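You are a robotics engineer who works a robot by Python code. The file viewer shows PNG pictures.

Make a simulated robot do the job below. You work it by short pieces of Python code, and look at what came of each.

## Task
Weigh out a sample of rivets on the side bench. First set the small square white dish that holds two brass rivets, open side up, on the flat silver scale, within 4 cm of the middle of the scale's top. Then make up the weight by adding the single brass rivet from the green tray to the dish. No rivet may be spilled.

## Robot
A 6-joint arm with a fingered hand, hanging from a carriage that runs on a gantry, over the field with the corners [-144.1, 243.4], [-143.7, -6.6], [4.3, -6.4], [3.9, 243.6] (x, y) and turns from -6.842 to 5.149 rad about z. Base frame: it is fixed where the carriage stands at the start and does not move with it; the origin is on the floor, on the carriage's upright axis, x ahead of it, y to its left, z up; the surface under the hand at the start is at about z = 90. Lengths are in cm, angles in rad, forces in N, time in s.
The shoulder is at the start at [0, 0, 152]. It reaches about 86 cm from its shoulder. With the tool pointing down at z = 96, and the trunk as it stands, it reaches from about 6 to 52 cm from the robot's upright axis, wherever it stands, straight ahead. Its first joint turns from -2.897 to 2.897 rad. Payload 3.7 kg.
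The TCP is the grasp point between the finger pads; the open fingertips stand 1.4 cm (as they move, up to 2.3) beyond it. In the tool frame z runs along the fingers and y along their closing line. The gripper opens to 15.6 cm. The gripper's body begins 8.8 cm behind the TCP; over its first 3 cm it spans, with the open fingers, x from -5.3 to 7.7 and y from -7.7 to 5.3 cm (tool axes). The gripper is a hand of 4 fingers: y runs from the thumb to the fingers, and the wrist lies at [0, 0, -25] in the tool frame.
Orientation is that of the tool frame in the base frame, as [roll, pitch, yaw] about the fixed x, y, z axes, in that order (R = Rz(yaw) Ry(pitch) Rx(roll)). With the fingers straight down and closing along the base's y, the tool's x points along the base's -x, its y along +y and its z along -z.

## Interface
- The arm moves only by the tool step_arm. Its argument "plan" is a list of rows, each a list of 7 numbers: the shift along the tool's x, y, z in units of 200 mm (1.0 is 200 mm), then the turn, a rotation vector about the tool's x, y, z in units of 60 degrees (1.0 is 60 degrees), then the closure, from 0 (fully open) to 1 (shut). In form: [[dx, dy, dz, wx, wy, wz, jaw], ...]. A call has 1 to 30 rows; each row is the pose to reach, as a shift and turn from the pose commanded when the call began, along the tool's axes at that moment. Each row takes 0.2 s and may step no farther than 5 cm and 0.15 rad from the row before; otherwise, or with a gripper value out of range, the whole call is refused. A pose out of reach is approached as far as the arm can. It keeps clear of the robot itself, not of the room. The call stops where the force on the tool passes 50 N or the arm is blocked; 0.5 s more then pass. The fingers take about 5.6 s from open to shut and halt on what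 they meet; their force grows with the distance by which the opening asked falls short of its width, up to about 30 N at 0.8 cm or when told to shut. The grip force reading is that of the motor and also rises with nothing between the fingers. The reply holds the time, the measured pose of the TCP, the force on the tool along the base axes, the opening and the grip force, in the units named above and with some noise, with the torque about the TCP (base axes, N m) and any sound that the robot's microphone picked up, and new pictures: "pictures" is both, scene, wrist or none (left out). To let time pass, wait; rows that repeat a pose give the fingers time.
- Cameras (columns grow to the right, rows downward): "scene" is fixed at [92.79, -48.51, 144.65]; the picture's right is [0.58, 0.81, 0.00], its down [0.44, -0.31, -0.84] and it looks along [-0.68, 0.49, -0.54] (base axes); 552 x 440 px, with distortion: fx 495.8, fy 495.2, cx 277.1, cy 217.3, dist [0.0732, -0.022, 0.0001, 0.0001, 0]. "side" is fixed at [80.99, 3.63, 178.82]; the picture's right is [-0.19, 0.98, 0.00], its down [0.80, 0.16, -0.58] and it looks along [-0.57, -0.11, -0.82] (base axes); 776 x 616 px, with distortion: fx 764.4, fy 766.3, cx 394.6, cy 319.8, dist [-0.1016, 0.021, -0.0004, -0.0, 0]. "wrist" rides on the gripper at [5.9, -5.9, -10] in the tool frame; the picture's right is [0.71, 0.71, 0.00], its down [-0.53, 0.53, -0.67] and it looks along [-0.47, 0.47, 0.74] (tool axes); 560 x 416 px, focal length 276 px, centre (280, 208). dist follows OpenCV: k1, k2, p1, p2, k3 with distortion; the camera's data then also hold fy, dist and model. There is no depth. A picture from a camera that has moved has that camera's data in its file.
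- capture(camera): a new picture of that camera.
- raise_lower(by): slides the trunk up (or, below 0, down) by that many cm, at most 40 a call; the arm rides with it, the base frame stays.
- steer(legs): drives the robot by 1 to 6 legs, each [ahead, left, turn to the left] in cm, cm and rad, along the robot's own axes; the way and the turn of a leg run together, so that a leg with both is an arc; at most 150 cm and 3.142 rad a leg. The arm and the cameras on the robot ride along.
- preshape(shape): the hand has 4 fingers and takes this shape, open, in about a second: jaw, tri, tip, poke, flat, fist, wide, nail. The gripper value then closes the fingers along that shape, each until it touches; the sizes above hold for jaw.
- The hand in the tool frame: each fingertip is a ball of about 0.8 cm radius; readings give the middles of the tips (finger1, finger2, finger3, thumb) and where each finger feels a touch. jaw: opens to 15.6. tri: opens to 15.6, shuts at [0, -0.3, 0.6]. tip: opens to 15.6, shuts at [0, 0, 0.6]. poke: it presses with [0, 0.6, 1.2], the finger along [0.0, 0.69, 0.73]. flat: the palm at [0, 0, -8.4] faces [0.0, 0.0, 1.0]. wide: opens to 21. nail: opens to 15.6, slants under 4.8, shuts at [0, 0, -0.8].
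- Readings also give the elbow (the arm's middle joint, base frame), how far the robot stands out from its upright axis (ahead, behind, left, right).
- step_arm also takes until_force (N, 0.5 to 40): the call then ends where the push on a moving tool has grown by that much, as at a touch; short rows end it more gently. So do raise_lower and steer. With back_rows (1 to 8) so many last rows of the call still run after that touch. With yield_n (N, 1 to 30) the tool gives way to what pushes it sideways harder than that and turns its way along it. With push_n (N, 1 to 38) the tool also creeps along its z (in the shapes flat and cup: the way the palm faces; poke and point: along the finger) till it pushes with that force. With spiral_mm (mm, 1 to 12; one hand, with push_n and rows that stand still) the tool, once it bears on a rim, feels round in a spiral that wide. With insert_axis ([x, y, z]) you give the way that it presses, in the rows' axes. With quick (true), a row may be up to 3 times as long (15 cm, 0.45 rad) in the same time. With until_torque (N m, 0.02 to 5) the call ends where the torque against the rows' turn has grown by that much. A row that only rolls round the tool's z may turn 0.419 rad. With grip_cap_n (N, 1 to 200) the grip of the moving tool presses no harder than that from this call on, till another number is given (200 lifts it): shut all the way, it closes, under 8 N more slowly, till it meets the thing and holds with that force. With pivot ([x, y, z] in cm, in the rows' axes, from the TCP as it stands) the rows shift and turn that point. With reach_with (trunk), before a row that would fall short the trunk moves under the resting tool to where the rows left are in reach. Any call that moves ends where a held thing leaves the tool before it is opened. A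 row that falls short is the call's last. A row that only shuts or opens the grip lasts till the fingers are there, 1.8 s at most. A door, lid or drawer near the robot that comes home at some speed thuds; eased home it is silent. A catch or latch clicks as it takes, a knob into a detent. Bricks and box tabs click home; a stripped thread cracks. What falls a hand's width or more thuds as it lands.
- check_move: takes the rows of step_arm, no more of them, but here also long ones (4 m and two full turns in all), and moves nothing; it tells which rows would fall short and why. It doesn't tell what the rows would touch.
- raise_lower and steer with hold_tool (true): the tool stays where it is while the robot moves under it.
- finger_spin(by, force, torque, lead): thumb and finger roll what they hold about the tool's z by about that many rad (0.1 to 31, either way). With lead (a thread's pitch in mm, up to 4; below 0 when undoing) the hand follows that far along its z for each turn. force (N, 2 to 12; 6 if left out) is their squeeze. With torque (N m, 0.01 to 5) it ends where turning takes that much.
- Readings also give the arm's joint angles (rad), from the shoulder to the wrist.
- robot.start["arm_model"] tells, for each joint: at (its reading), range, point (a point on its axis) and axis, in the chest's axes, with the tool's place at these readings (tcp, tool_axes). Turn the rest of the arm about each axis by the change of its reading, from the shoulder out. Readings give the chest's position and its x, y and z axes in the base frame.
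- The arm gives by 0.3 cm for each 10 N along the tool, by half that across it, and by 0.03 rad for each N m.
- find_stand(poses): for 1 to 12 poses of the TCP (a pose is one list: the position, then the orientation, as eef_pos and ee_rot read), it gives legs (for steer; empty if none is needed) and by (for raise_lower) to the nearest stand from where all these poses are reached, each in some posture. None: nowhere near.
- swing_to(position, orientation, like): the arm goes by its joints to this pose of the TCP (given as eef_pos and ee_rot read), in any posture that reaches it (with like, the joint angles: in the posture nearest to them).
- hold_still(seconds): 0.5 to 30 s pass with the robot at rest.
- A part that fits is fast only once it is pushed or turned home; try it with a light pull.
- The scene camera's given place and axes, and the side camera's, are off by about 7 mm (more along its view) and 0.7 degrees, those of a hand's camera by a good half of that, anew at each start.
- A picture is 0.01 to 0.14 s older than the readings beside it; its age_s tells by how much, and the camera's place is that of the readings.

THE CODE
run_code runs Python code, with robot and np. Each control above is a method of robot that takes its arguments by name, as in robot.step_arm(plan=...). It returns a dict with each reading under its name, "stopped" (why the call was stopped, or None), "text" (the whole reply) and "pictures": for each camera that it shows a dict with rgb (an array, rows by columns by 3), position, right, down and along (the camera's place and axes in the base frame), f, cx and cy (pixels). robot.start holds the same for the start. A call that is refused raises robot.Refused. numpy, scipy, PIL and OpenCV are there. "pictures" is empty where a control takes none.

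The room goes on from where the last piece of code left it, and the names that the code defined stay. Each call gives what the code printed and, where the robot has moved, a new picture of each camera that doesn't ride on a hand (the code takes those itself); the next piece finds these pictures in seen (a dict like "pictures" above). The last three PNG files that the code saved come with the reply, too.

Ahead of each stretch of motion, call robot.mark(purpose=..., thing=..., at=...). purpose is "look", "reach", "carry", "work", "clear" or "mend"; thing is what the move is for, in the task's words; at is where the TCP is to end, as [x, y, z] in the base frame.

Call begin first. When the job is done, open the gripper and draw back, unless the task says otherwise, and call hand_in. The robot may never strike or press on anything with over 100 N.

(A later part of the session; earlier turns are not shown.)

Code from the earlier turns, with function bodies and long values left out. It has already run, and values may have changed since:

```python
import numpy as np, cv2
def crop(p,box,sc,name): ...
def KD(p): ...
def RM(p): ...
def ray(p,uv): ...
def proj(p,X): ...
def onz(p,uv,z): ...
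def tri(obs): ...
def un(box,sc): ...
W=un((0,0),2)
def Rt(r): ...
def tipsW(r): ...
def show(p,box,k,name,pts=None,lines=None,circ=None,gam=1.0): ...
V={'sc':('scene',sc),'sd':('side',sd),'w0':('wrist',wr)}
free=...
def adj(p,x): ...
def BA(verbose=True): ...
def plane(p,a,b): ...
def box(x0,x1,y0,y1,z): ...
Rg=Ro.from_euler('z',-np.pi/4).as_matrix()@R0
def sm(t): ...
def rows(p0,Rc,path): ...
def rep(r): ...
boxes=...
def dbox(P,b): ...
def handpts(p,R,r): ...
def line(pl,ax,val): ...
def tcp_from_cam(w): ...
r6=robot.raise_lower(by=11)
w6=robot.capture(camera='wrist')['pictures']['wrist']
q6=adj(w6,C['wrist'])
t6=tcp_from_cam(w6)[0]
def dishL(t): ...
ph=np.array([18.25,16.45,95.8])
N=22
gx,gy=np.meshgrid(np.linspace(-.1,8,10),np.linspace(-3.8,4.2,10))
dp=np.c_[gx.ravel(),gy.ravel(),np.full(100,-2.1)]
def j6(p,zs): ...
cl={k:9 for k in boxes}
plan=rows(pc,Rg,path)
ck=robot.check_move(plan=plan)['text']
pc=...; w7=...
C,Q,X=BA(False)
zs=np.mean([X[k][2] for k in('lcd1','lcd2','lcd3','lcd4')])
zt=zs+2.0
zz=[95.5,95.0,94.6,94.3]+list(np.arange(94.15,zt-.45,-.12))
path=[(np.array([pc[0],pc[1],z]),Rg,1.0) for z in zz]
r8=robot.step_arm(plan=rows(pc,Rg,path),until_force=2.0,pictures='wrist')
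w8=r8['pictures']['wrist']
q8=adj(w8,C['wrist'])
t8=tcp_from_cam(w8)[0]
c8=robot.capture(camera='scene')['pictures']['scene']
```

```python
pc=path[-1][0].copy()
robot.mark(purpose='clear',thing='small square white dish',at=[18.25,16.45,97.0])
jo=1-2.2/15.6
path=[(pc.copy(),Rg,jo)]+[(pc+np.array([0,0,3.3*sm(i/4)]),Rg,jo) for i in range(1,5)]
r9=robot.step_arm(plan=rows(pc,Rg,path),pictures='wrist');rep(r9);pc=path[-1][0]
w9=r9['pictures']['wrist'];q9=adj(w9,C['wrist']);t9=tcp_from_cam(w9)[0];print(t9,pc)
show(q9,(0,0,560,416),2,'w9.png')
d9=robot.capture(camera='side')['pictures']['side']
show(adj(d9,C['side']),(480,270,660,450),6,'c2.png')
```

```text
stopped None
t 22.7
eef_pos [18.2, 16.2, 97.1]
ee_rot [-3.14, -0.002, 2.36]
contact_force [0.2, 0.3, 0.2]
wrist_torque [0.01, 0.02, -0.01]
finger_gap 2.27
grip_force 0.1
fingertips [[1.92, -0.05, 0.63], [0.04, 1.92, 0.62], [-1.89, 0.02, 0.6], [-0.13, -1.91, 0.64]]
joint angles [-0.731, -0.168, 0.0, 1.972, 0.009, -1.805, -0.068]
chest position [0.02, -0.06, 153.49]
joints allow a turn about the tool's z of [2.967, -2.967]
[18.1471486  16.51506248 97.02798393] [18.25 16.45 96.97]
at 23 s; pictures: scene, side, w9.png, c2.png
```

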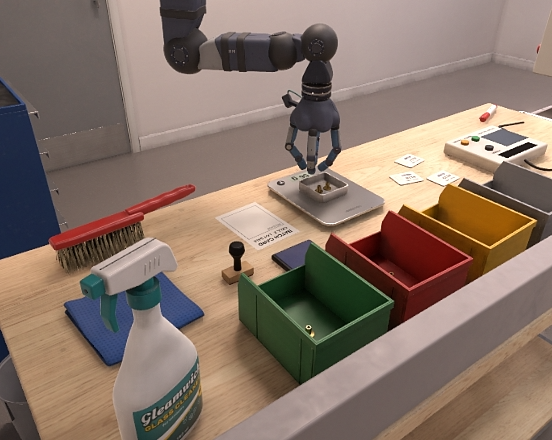

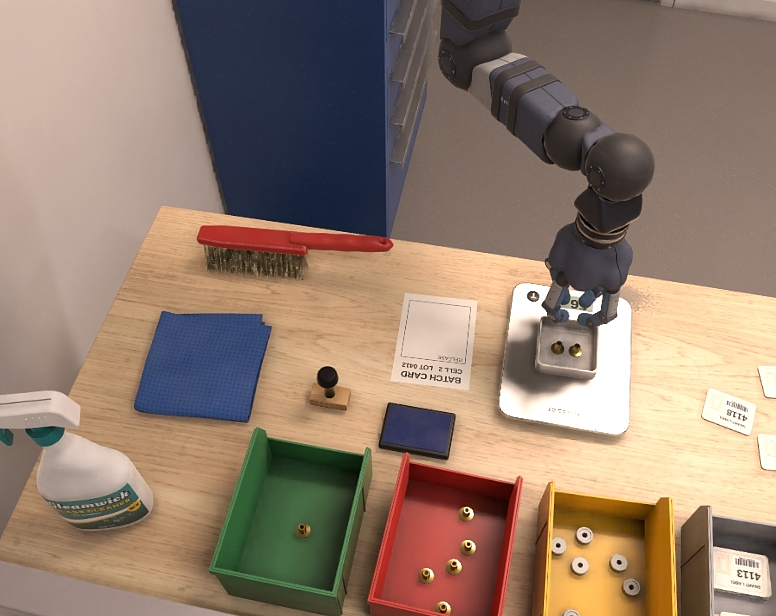

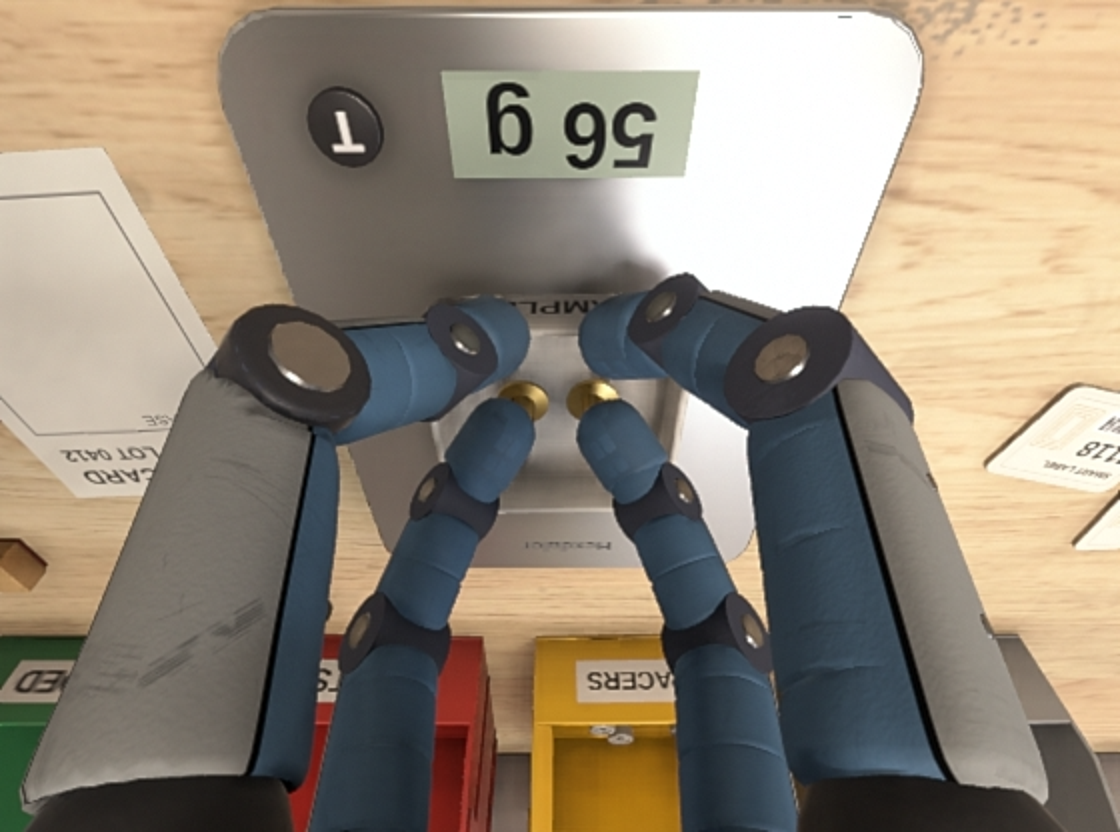

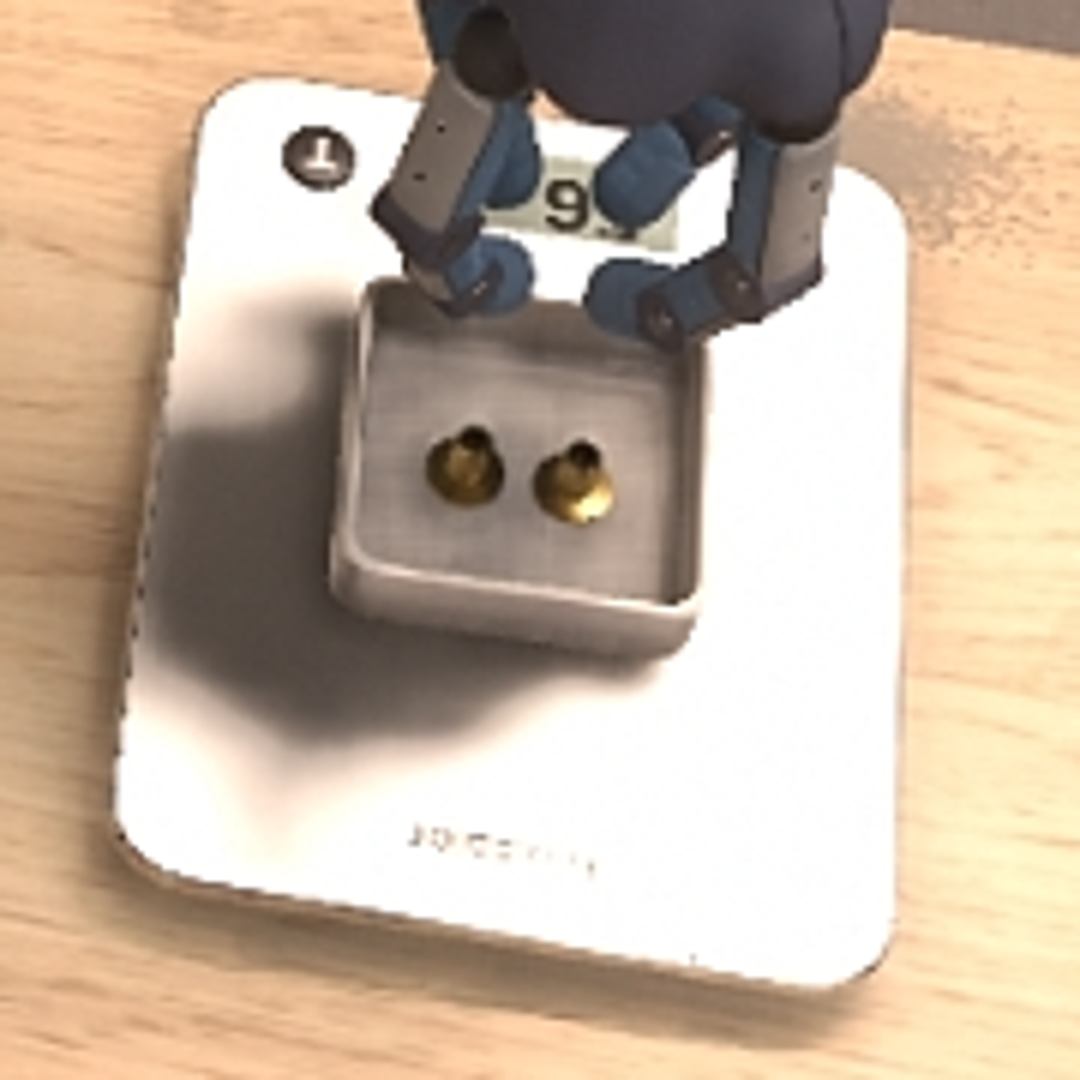

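```python
def handpts(p,R,r):
    prof=np.array([[4.3,-9],[4.4+.45*(r-.8),-3.7],[r+1.4,-.6],[r,.6]]);Pn=[];rad=[]
    for a in np.arange(4)*np.pi/2:
        for k in range(3):
            for f in np.linspace(0,1,5):
                rr,z=prof[k]+(prof[k+1]-prof[k])*f;Pn.append([rr*np.cos(a),rr*np.sin(a),z]);rad.append([1.15,1.0,.85][k])
    Pn+=[[0,0,-13],[6.2,-6.2,-10.7],[0,0,-19],[0,0,-25]];rad+=[5.0,2.2,3.8,3.8]
    return p+np.array(Pn)@R.T,np.array(rad)
def clear(path,r):
    cl={k:9 for k in boxes}
    for p,R,j in path:
        Pn,rad=handpts(p,R,r)
        for k,b in boxes.items(): cl[k]=min(cl[k],round(float((dbox(Pn,b)-rad).min()),2))
    return cl
pr=np.array([52.25,-12.17,105.0]);N=16;path=[]
for i in range(1,N+1):
    u=sm(i/N);p=pc+(pr-pc)*u;p[2]=pc[2]+(pr[2]-pc[2])*(1-(1-u)**1.7);path.append((p,Rg,jo))
print(clear(path,1.9),min(j6(p,153.5) for p,_,_ in path))
print(clear([(np.array([52.25,-12.17,z]),Rg,jo) for z in np.arange(105,91.5,-.5)],1.9))
plan=rows(pc,Rg,path);ck=robot.check_move(plan=plan)['text'];print(ck)
if ck.startswith('every') and min(clear(path,1.9).values())>1.5:
    robot.mark(purpose='reach',thing='single brass rivet in the green tray',at=[52.25,-12.17,92.0])
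    r10=robot.step_arm(plan=plan,pictures='wrist');rep(r10);pc=path[-1][0]
    w10=r10['pictures']['wrist'];q10=adj(w10,C['wrist']);t10=tcp_from_cam(w10)[0];print(t10,pc)
    show(q10,(0,0,560,416),2,'w10.png',pts=np.array([X['riv3top']]))
    show(q10,(230,110,330,190),10,'c1.png',pts=np.array([X['riv3top']]))
```

```text
{'trayL': 5.65, 'trayR': 2.62, 'trayB': 7.22, 'lip': 6.5, 'bottle': 9, 'head': 9, 'stamp': 8.94, 'red': 2.46} -1.96
{'trayL': 1.52, 'trayR': 1.46, 'trayB': 3.74, 'lip': 3.74, 'bottle': 9, 'head': 9, 'stamp': 7.08, 'red': 4.56}
every row is in reach
fingertips at the last pose, as now bent (base frame): [[50.9, -11.0, 104.6], [53.6, -11.0, 104.6], [53.6, -13.7, 104.6], [50.9, -13.7, 104.6]]
stopped None
t 26.3
eef_pos [52.27, -12.31, 105.12]
ee_rot [-3.139, -0.001, 2.354]
contact_force [0.4, 0.2, 0.8]
wrist_torque [-0.01, 0.01, 0.01]
finger_gap 2.27
grip_force 0.0
fingertips [[1.92, -0.05, 0.63], [0.04, 1.92, 0.62], [-1.89, 0.02, 0.6], [-0.13, -1.91, 0.64]]
joint angles [0.232, 0.812, 0.0, 0.801, -0.003, -1.614, -1.012]
chest position [0.03, -0.06, 153.49]
joints allow a turn about the tool's z of [4.363, -2.443]
[ 52.14864778 -12.12452787 105.13732775] [ 52.25 -12.17 105.  ]
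at 26 s; pictures: scene, side, w10.png, c1.png
```

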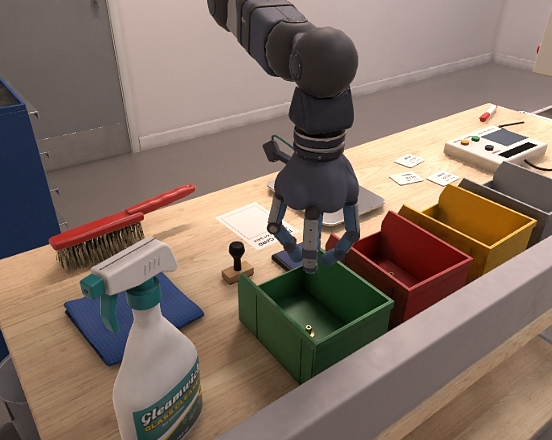

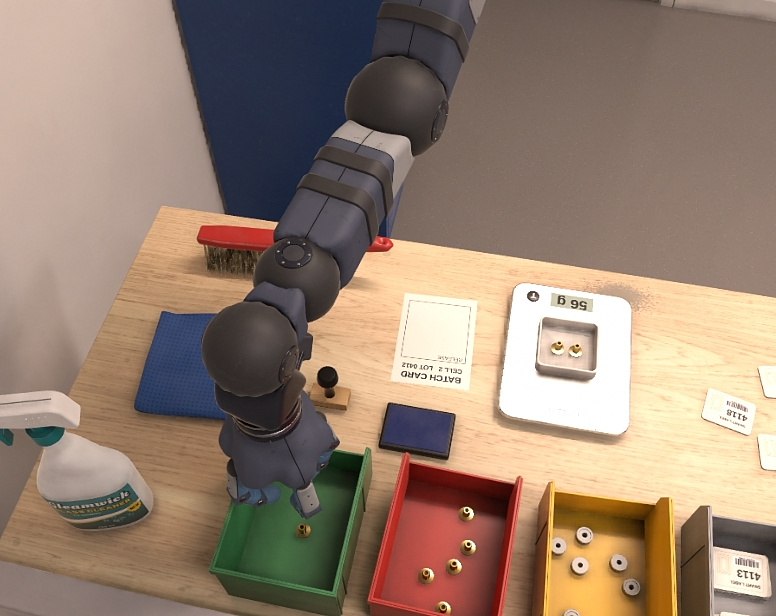

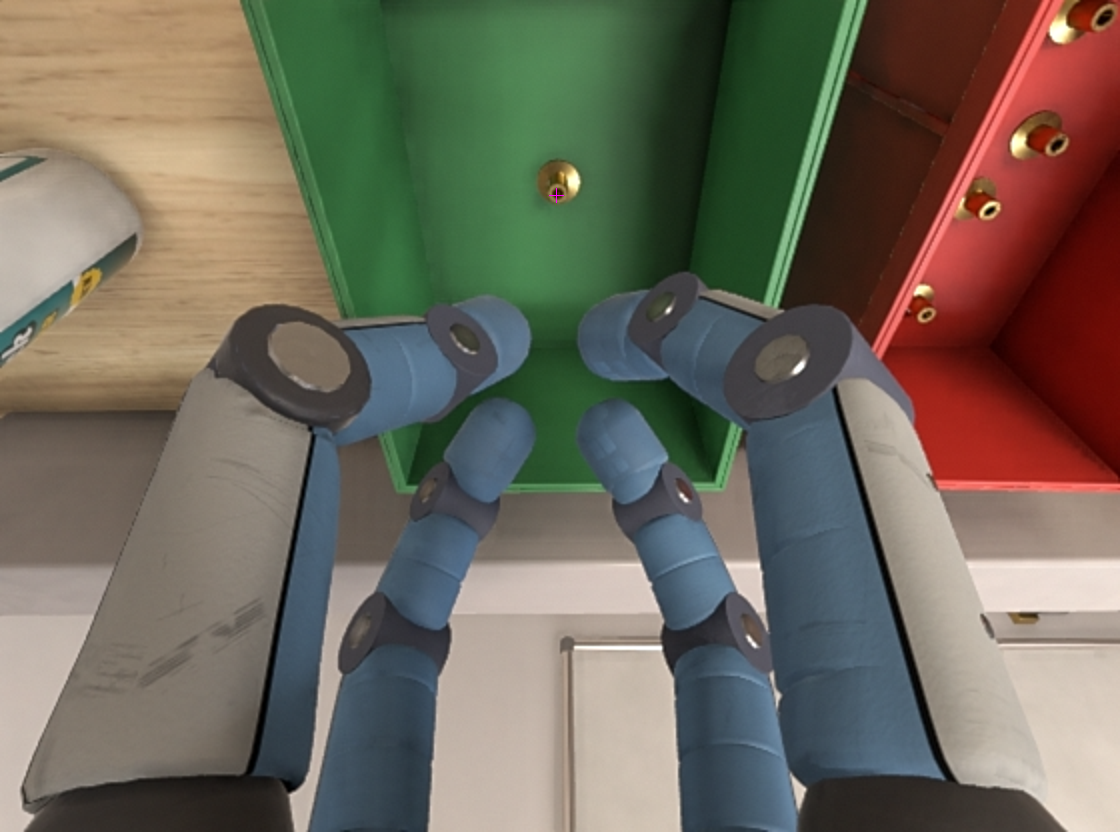

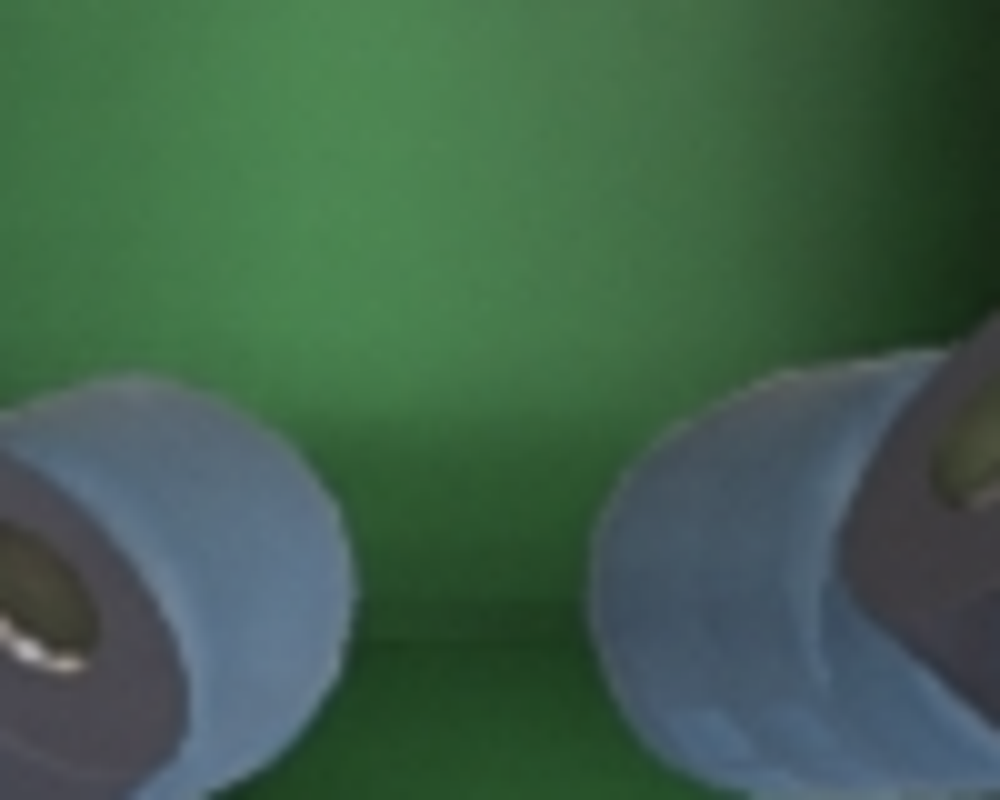

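```python
r11=robot.raise_lower(by=-11.2);rep(r11);pc=pc+[0,0,-11.2]
w11=robot.capture(camera='wrist')['pictures']['wrist'];q11=adj(w11,C['wrist']);t11=tcp_from_cam(w11)[0];print(t11,pc)
show(q11,(220,120,340,240),9,'w11.png',pts=np.array([X['riv3top']]))
c11=robot.capture(camera='scene')['pictures']['scene'];d11=robot.capture(camera='side')['pictures']['side']
T11=t11+np.array(r11['fingertips'])@Rt(r11).T
show(adj(c11,C['scene']),(265,270,355,350),11,'c1.png',pts=np.array([X['riv3top']]),circ=[(t,.8) for t in T11],gam=.7)
show(adj(d11,C['side']),(255,475,345,555),11,'c2.png',pts=np.array([X['riv3top']]),circ=[(t,.8) for t in T11],gam=.7)
```

```text
stopped None
t 28.1
eef_pos [52.27, -12.28, 94.11]
ee_rot [-3.14, -0.001, 2.354]
contact_force [0.4, 0.9, 0.1]
wrist_torque [-0.02, 0.03, -0.02]
finger_gap 2.27
grip_force 0.1
fingertips [[1.92, -0.05, 0.63], [0.04, 1.92, 0.62], [-1.89, 0.02, 0.6], [-0.13, -1.91, 0.64]]
joint angles [0.232, 0.81, 0.0, 0.799, 0.0, -1.609, -1.014]
chest position [0.06, -0.05, 142.37]
[ 52.2762205  -12.30879891  93.94702024] [ 52.25 -12.17  93.8 ]
at 28 s; pictures: scene, side, w11.png, c1.png, c2.png
```

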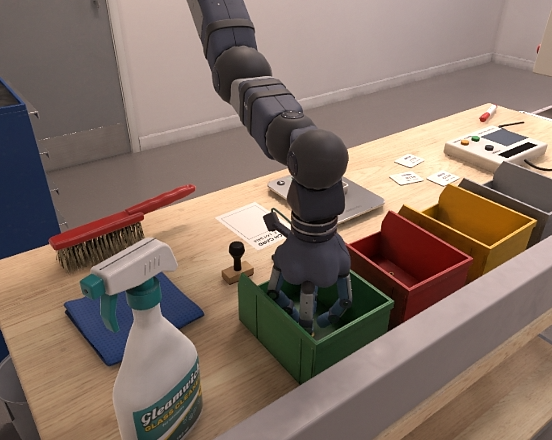

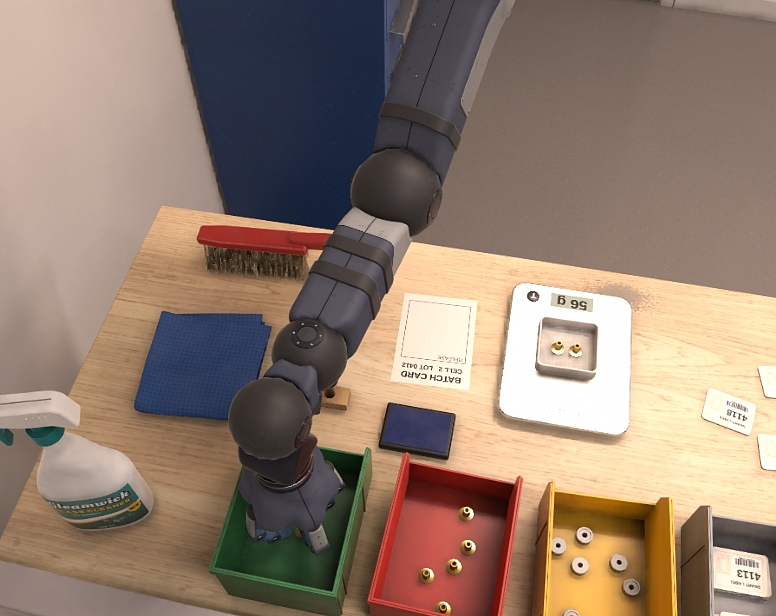

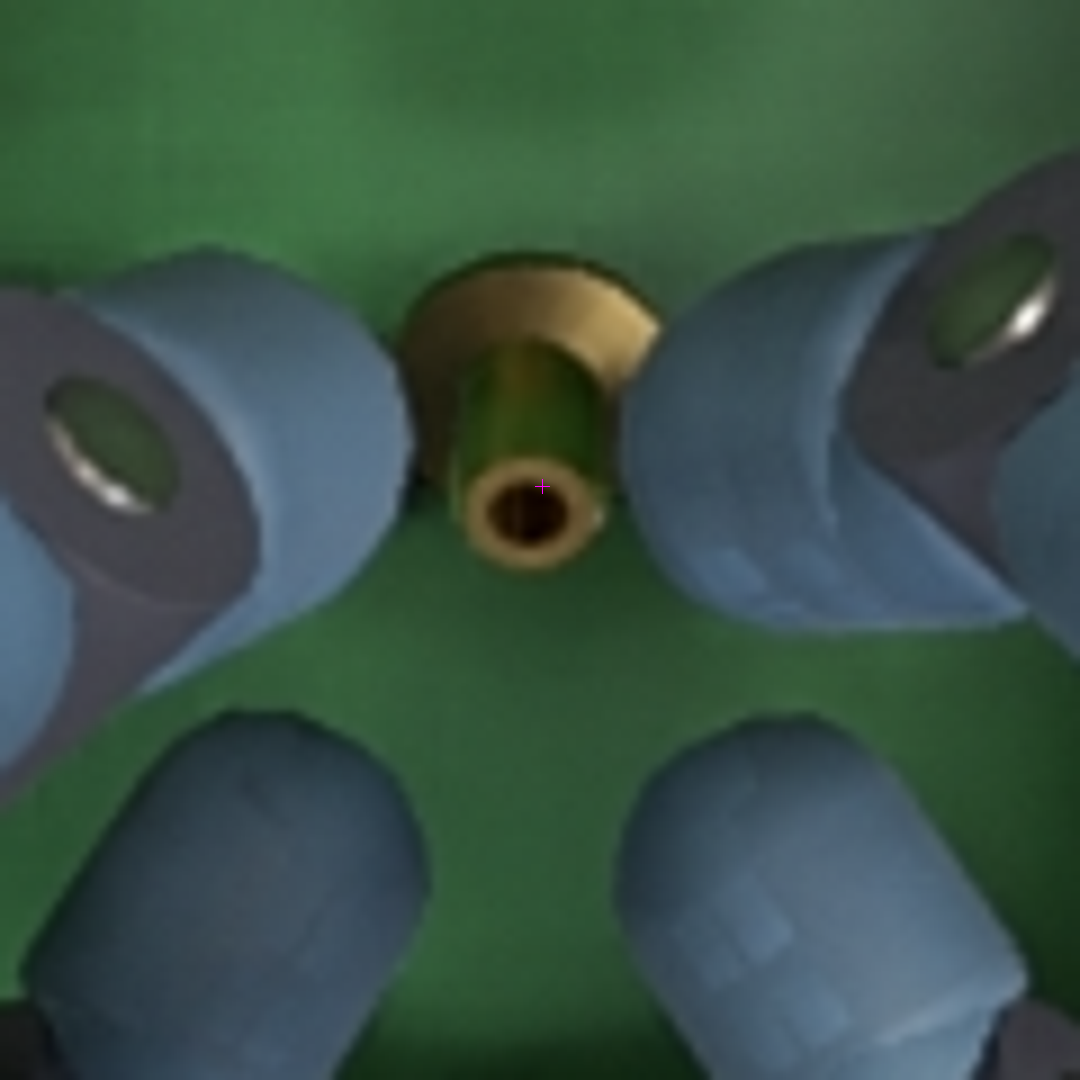

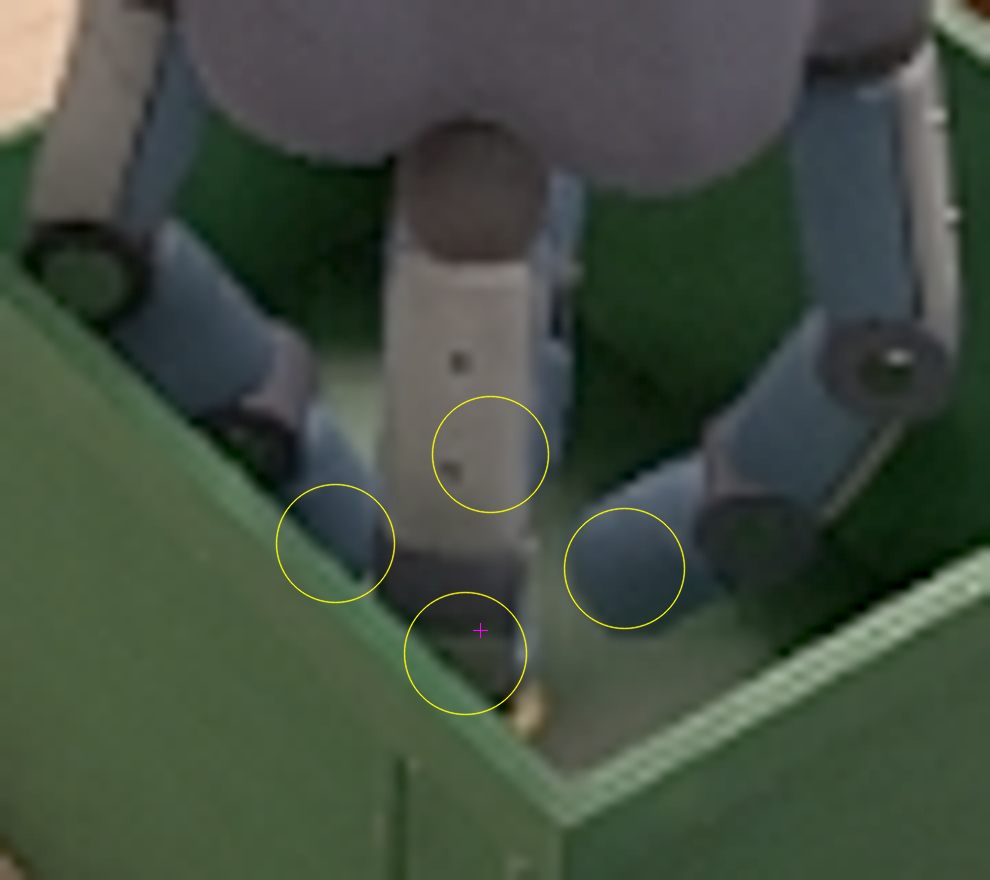

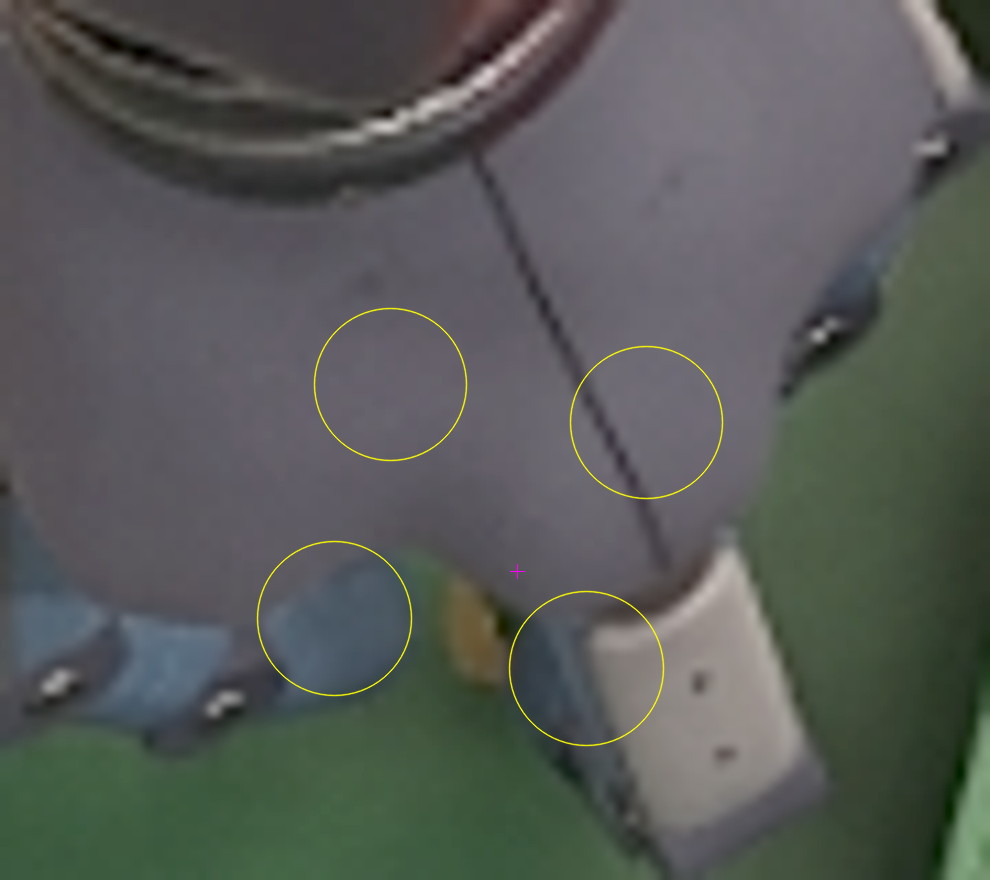

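```python
W9=un((220,120),9)
for z in(91.75,91.85,91.95): print(z,(onz(q11,W9(529,513),z)-t11).round(2))
print('flange near edge',(onz(q11,W9(528,251),90.2)-t11).round(2))
d=(X['riv3top']-q11['position'])@q11['along'];print('shank dia',155/9/276*d,'flange',275/9/276*(d+1.1))
Tn=t11+np.array([[1.91,0,.62],[0,1.91,.62],[-1.91,0,.62],[0,-1.91,.62]])@tcp_from_cam(w11)[1].T
def sil(p,Xc,r):
    o=np.array(p['position']);v=Xc-o;D=np.linalg.norm(v);v/=D;a=np.cross(v,[0,0,1]);a/=np.linalg.norm(a);b=np.cross(v,a);al=np.arcsin(r/D)
    return [o+D*(v*np.cos(al)+np.sin(al)*(a*np.cos(t)+b*np.sin(t))) for t in np.linspace(0,2*np.pi,40)]
show(q11,(220,120,340,240),9,'w11.png',pts=np.array([t11+[0,0,-.62],t11+[0,0,-2.1]]),lines=[sil(q11,t,.8) for t in Tn])
```

```text
91.75 [ 0.21  0.05 -2.2 ]
91.85 [ 0.14  0.05 -2.1 ]
91.95 [ 0.07  0.05 -2.  ]
flange near edge [-0.65  0.05 -3.75]
shank dia 0.9016506425598878 flange 1.7214821410125694
at 28 s; pictures: w11.png
```

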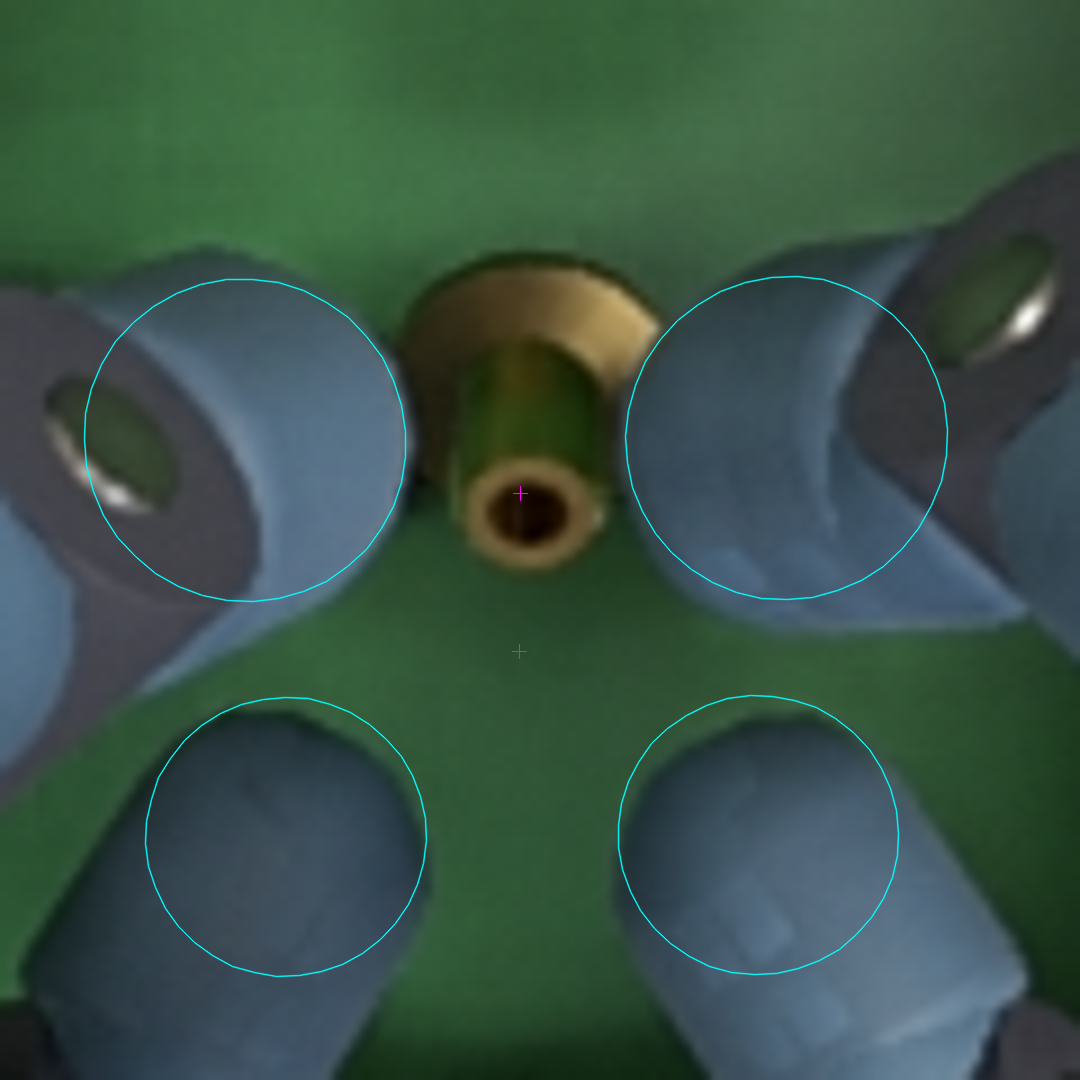

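```python
dl=np.array([.09,.04,-2.0])
path=[(pc+dl*sm(i/4),Rg,jo) for i in range(1,5)]
r12=robot.step_arm(plan=rows(pc,Rg,path),until_force=4,pictures='wrist');rep(r12);pc=path[-1][0]
w12=r12['pictures']['wrist'];q12=adj(w12,C['wrist']);t12=tcp_from_cam(w12)[0];print(t12,pc)
show(q12,(220,130,340,250),8,'w12.png',pts=np.array([t12+[0,0,-.62],t12+[0,0,-.15]]))
if r12['stopped'] is None:
    r13=robot.step_arm(plan=[[0,0,0,0,0,0,1.0]]*2,grip_cap_n=8,pictures='wrist');rep(r13)
    w13=r13['pictures']['wrist'];q13=adj(w13,C['wrist']);t13=tcp_from_cam(w13)[0];print(t13)
    show(q13,(220,130,340,250),8,'w13.png',pts=np.array([t13+[0,0,-.62],t13+[0,0,-.15]]))
```

```text
stopped None
t 29.6
eef_pos [52.27, -12.23, 91.95]
ee_rot [3.141, -0.001, 2.352]
contact_force [-0.1, -0.1, 0.2]
wrist_torque [-0.01, 0.02, -0.01]
finger_gap 2.27
grip_force 0.1
fingertips [[1.92, -0.05, 0.63], [0.04, 1.92, 0.62], [-1.89, 0.02, 0.6], [-0.13, -1.91, 0.64]]
joint angles [0.232, 0.829, 0.0, 0.681, 0.002, -1.511, -1.016]
chest position [0.05, -0.05, 142.37]
joints allow a turn about the tool's z of [4.014, -2.094]
[ 52.13214312 -12.31413593  91.86033252] [ 52.34 -12.13  91.8 ]
stopped None
t 31.2
eef_pos [52.37, -12.33, 91.83]
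ee_rot [3.141, 0.0, 2.352]
contact_force [0.2, -0.1, 2.8]
wrist_torque [-0.02, -0.04, -0.02]
finger_gap 0.26
grip_force 7.9
fingertips [[1.06, 0.05, 0.62], [-0.03, 1.1, 0.64], [-0.87, 0.01, 0.64], [0.01, -0.9, 0.71]]
joint angles [0.232, 0.831, 0.0, 0.684, 0.002, -1.513, -1.016]
chest position [0.07, -0.06, 142.37]
mean force [-0.23, 0.05, 1.29]
touch [[0.71, 0.13, 1.02], [-0.02, 0.65, 1.06], [-0.5, -0.08, 0.91], [0.0, -0.4, 0.82]]
joints allow a turn about the tool's z of [4.014, -2.094]
[ 52.39548485 -12.26497633  91.89977229]
at 31 s; pictures: scene, side, w12.png, w13.png
```

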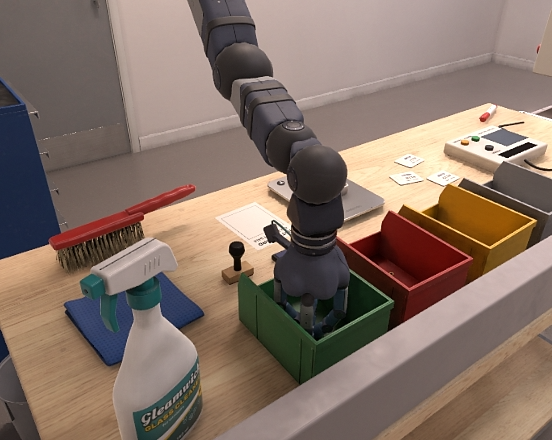

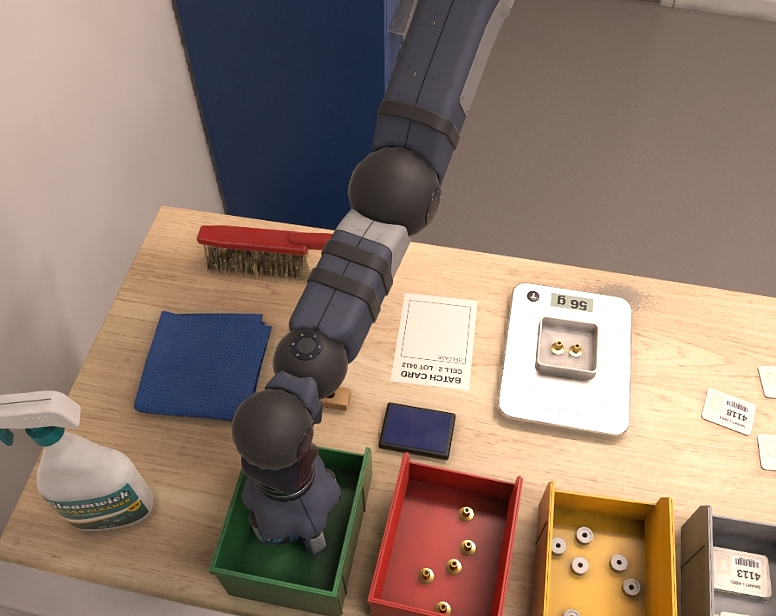

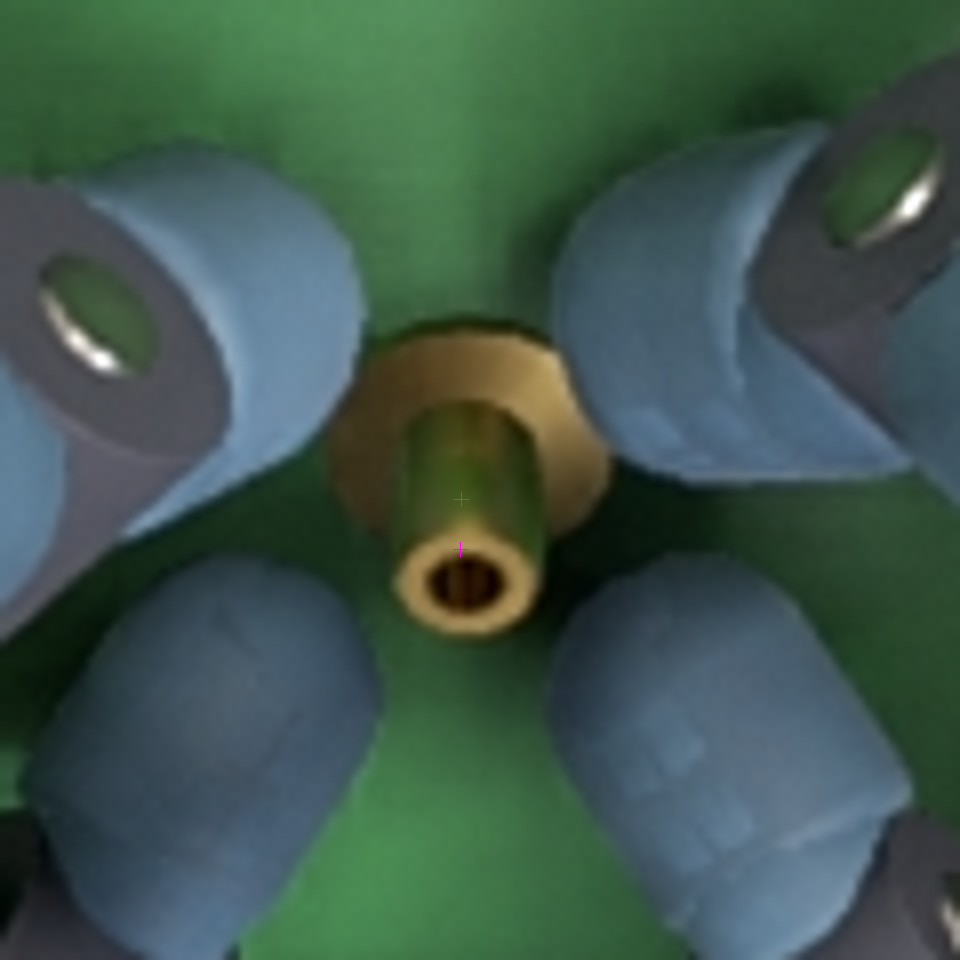

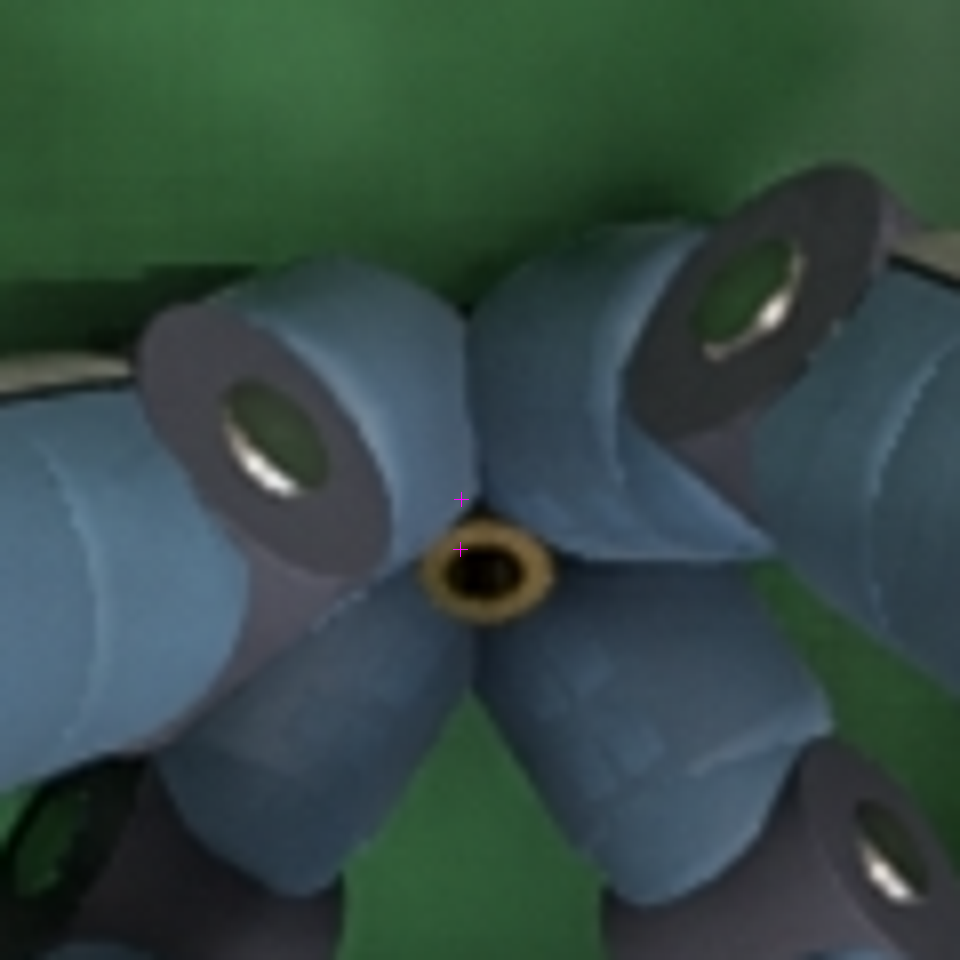

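```python
robot.mark(purpose='carry',thing='single brass rivet',at=[24.0,16.55,95.2])
path=[(pc+np.array([0,0,2.0*sm(i/5)]),Rg,1.0) for i in range(1,6)]
r14=robot.step_arm(plan=rows(pc,Rg,path),pictures='wrist');rep(r14);pc=path[-1][0]
w14=r14['pictures']['wrist'];q14=adj(w14,C['wrist']);t14=tcp_from_cam(w14)[0];print(t14)
show(q14,(200,110,360,270),6,'w14.png',pts=np.array([t14+[0,0,-.62],t14+[0,0,-.15]]),gam=.7)
c14=robot.capture(camera='scene')['pictures']['scene'];d14=robot.capture(camera='side')['pictures']['side']
show(adj(c14,C['scene']),(290,160,360,210),15,'c1.png')
show(adj(d14,C['side']),(525,305,610,390),12,'c2.png')
```

```text
stopped None
t 32.5
eef_pos [52.39, -12.26, 93.9]
ee_rot [3.141, 0.0, 2.352]
contact_force [0.4, -0.1, -0.3]
wrist_torque [0.01, 0.01, 0.03]
finger_gap 0.26
grip_force 8.0
fingertips [[1.06, 0.05, 0.62], [-0.03, 1.1, 0.64], [-0.87, 0.01, 0.64], [0.01, -0.9, 0.71]]
joint angles [0.232, 0.813, 0.0, 0.792, -0.002, -1.606, -1.012]
chest position [0.06, -0.05, 142.37]
touch [[0.73, 0.16, 1.04], [0.01, 0.71, 0.85], [-0.41, 0.12, 0.78], [-0.04, -0.4, 0.81]]
joints allow a turn about the tool's z of [4.363, -2.443]
[ 52.19503421 -12.21052969  93.92264801]
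at 33 s; pictures: scene, side, w14.png, c1.png, c2.png
```

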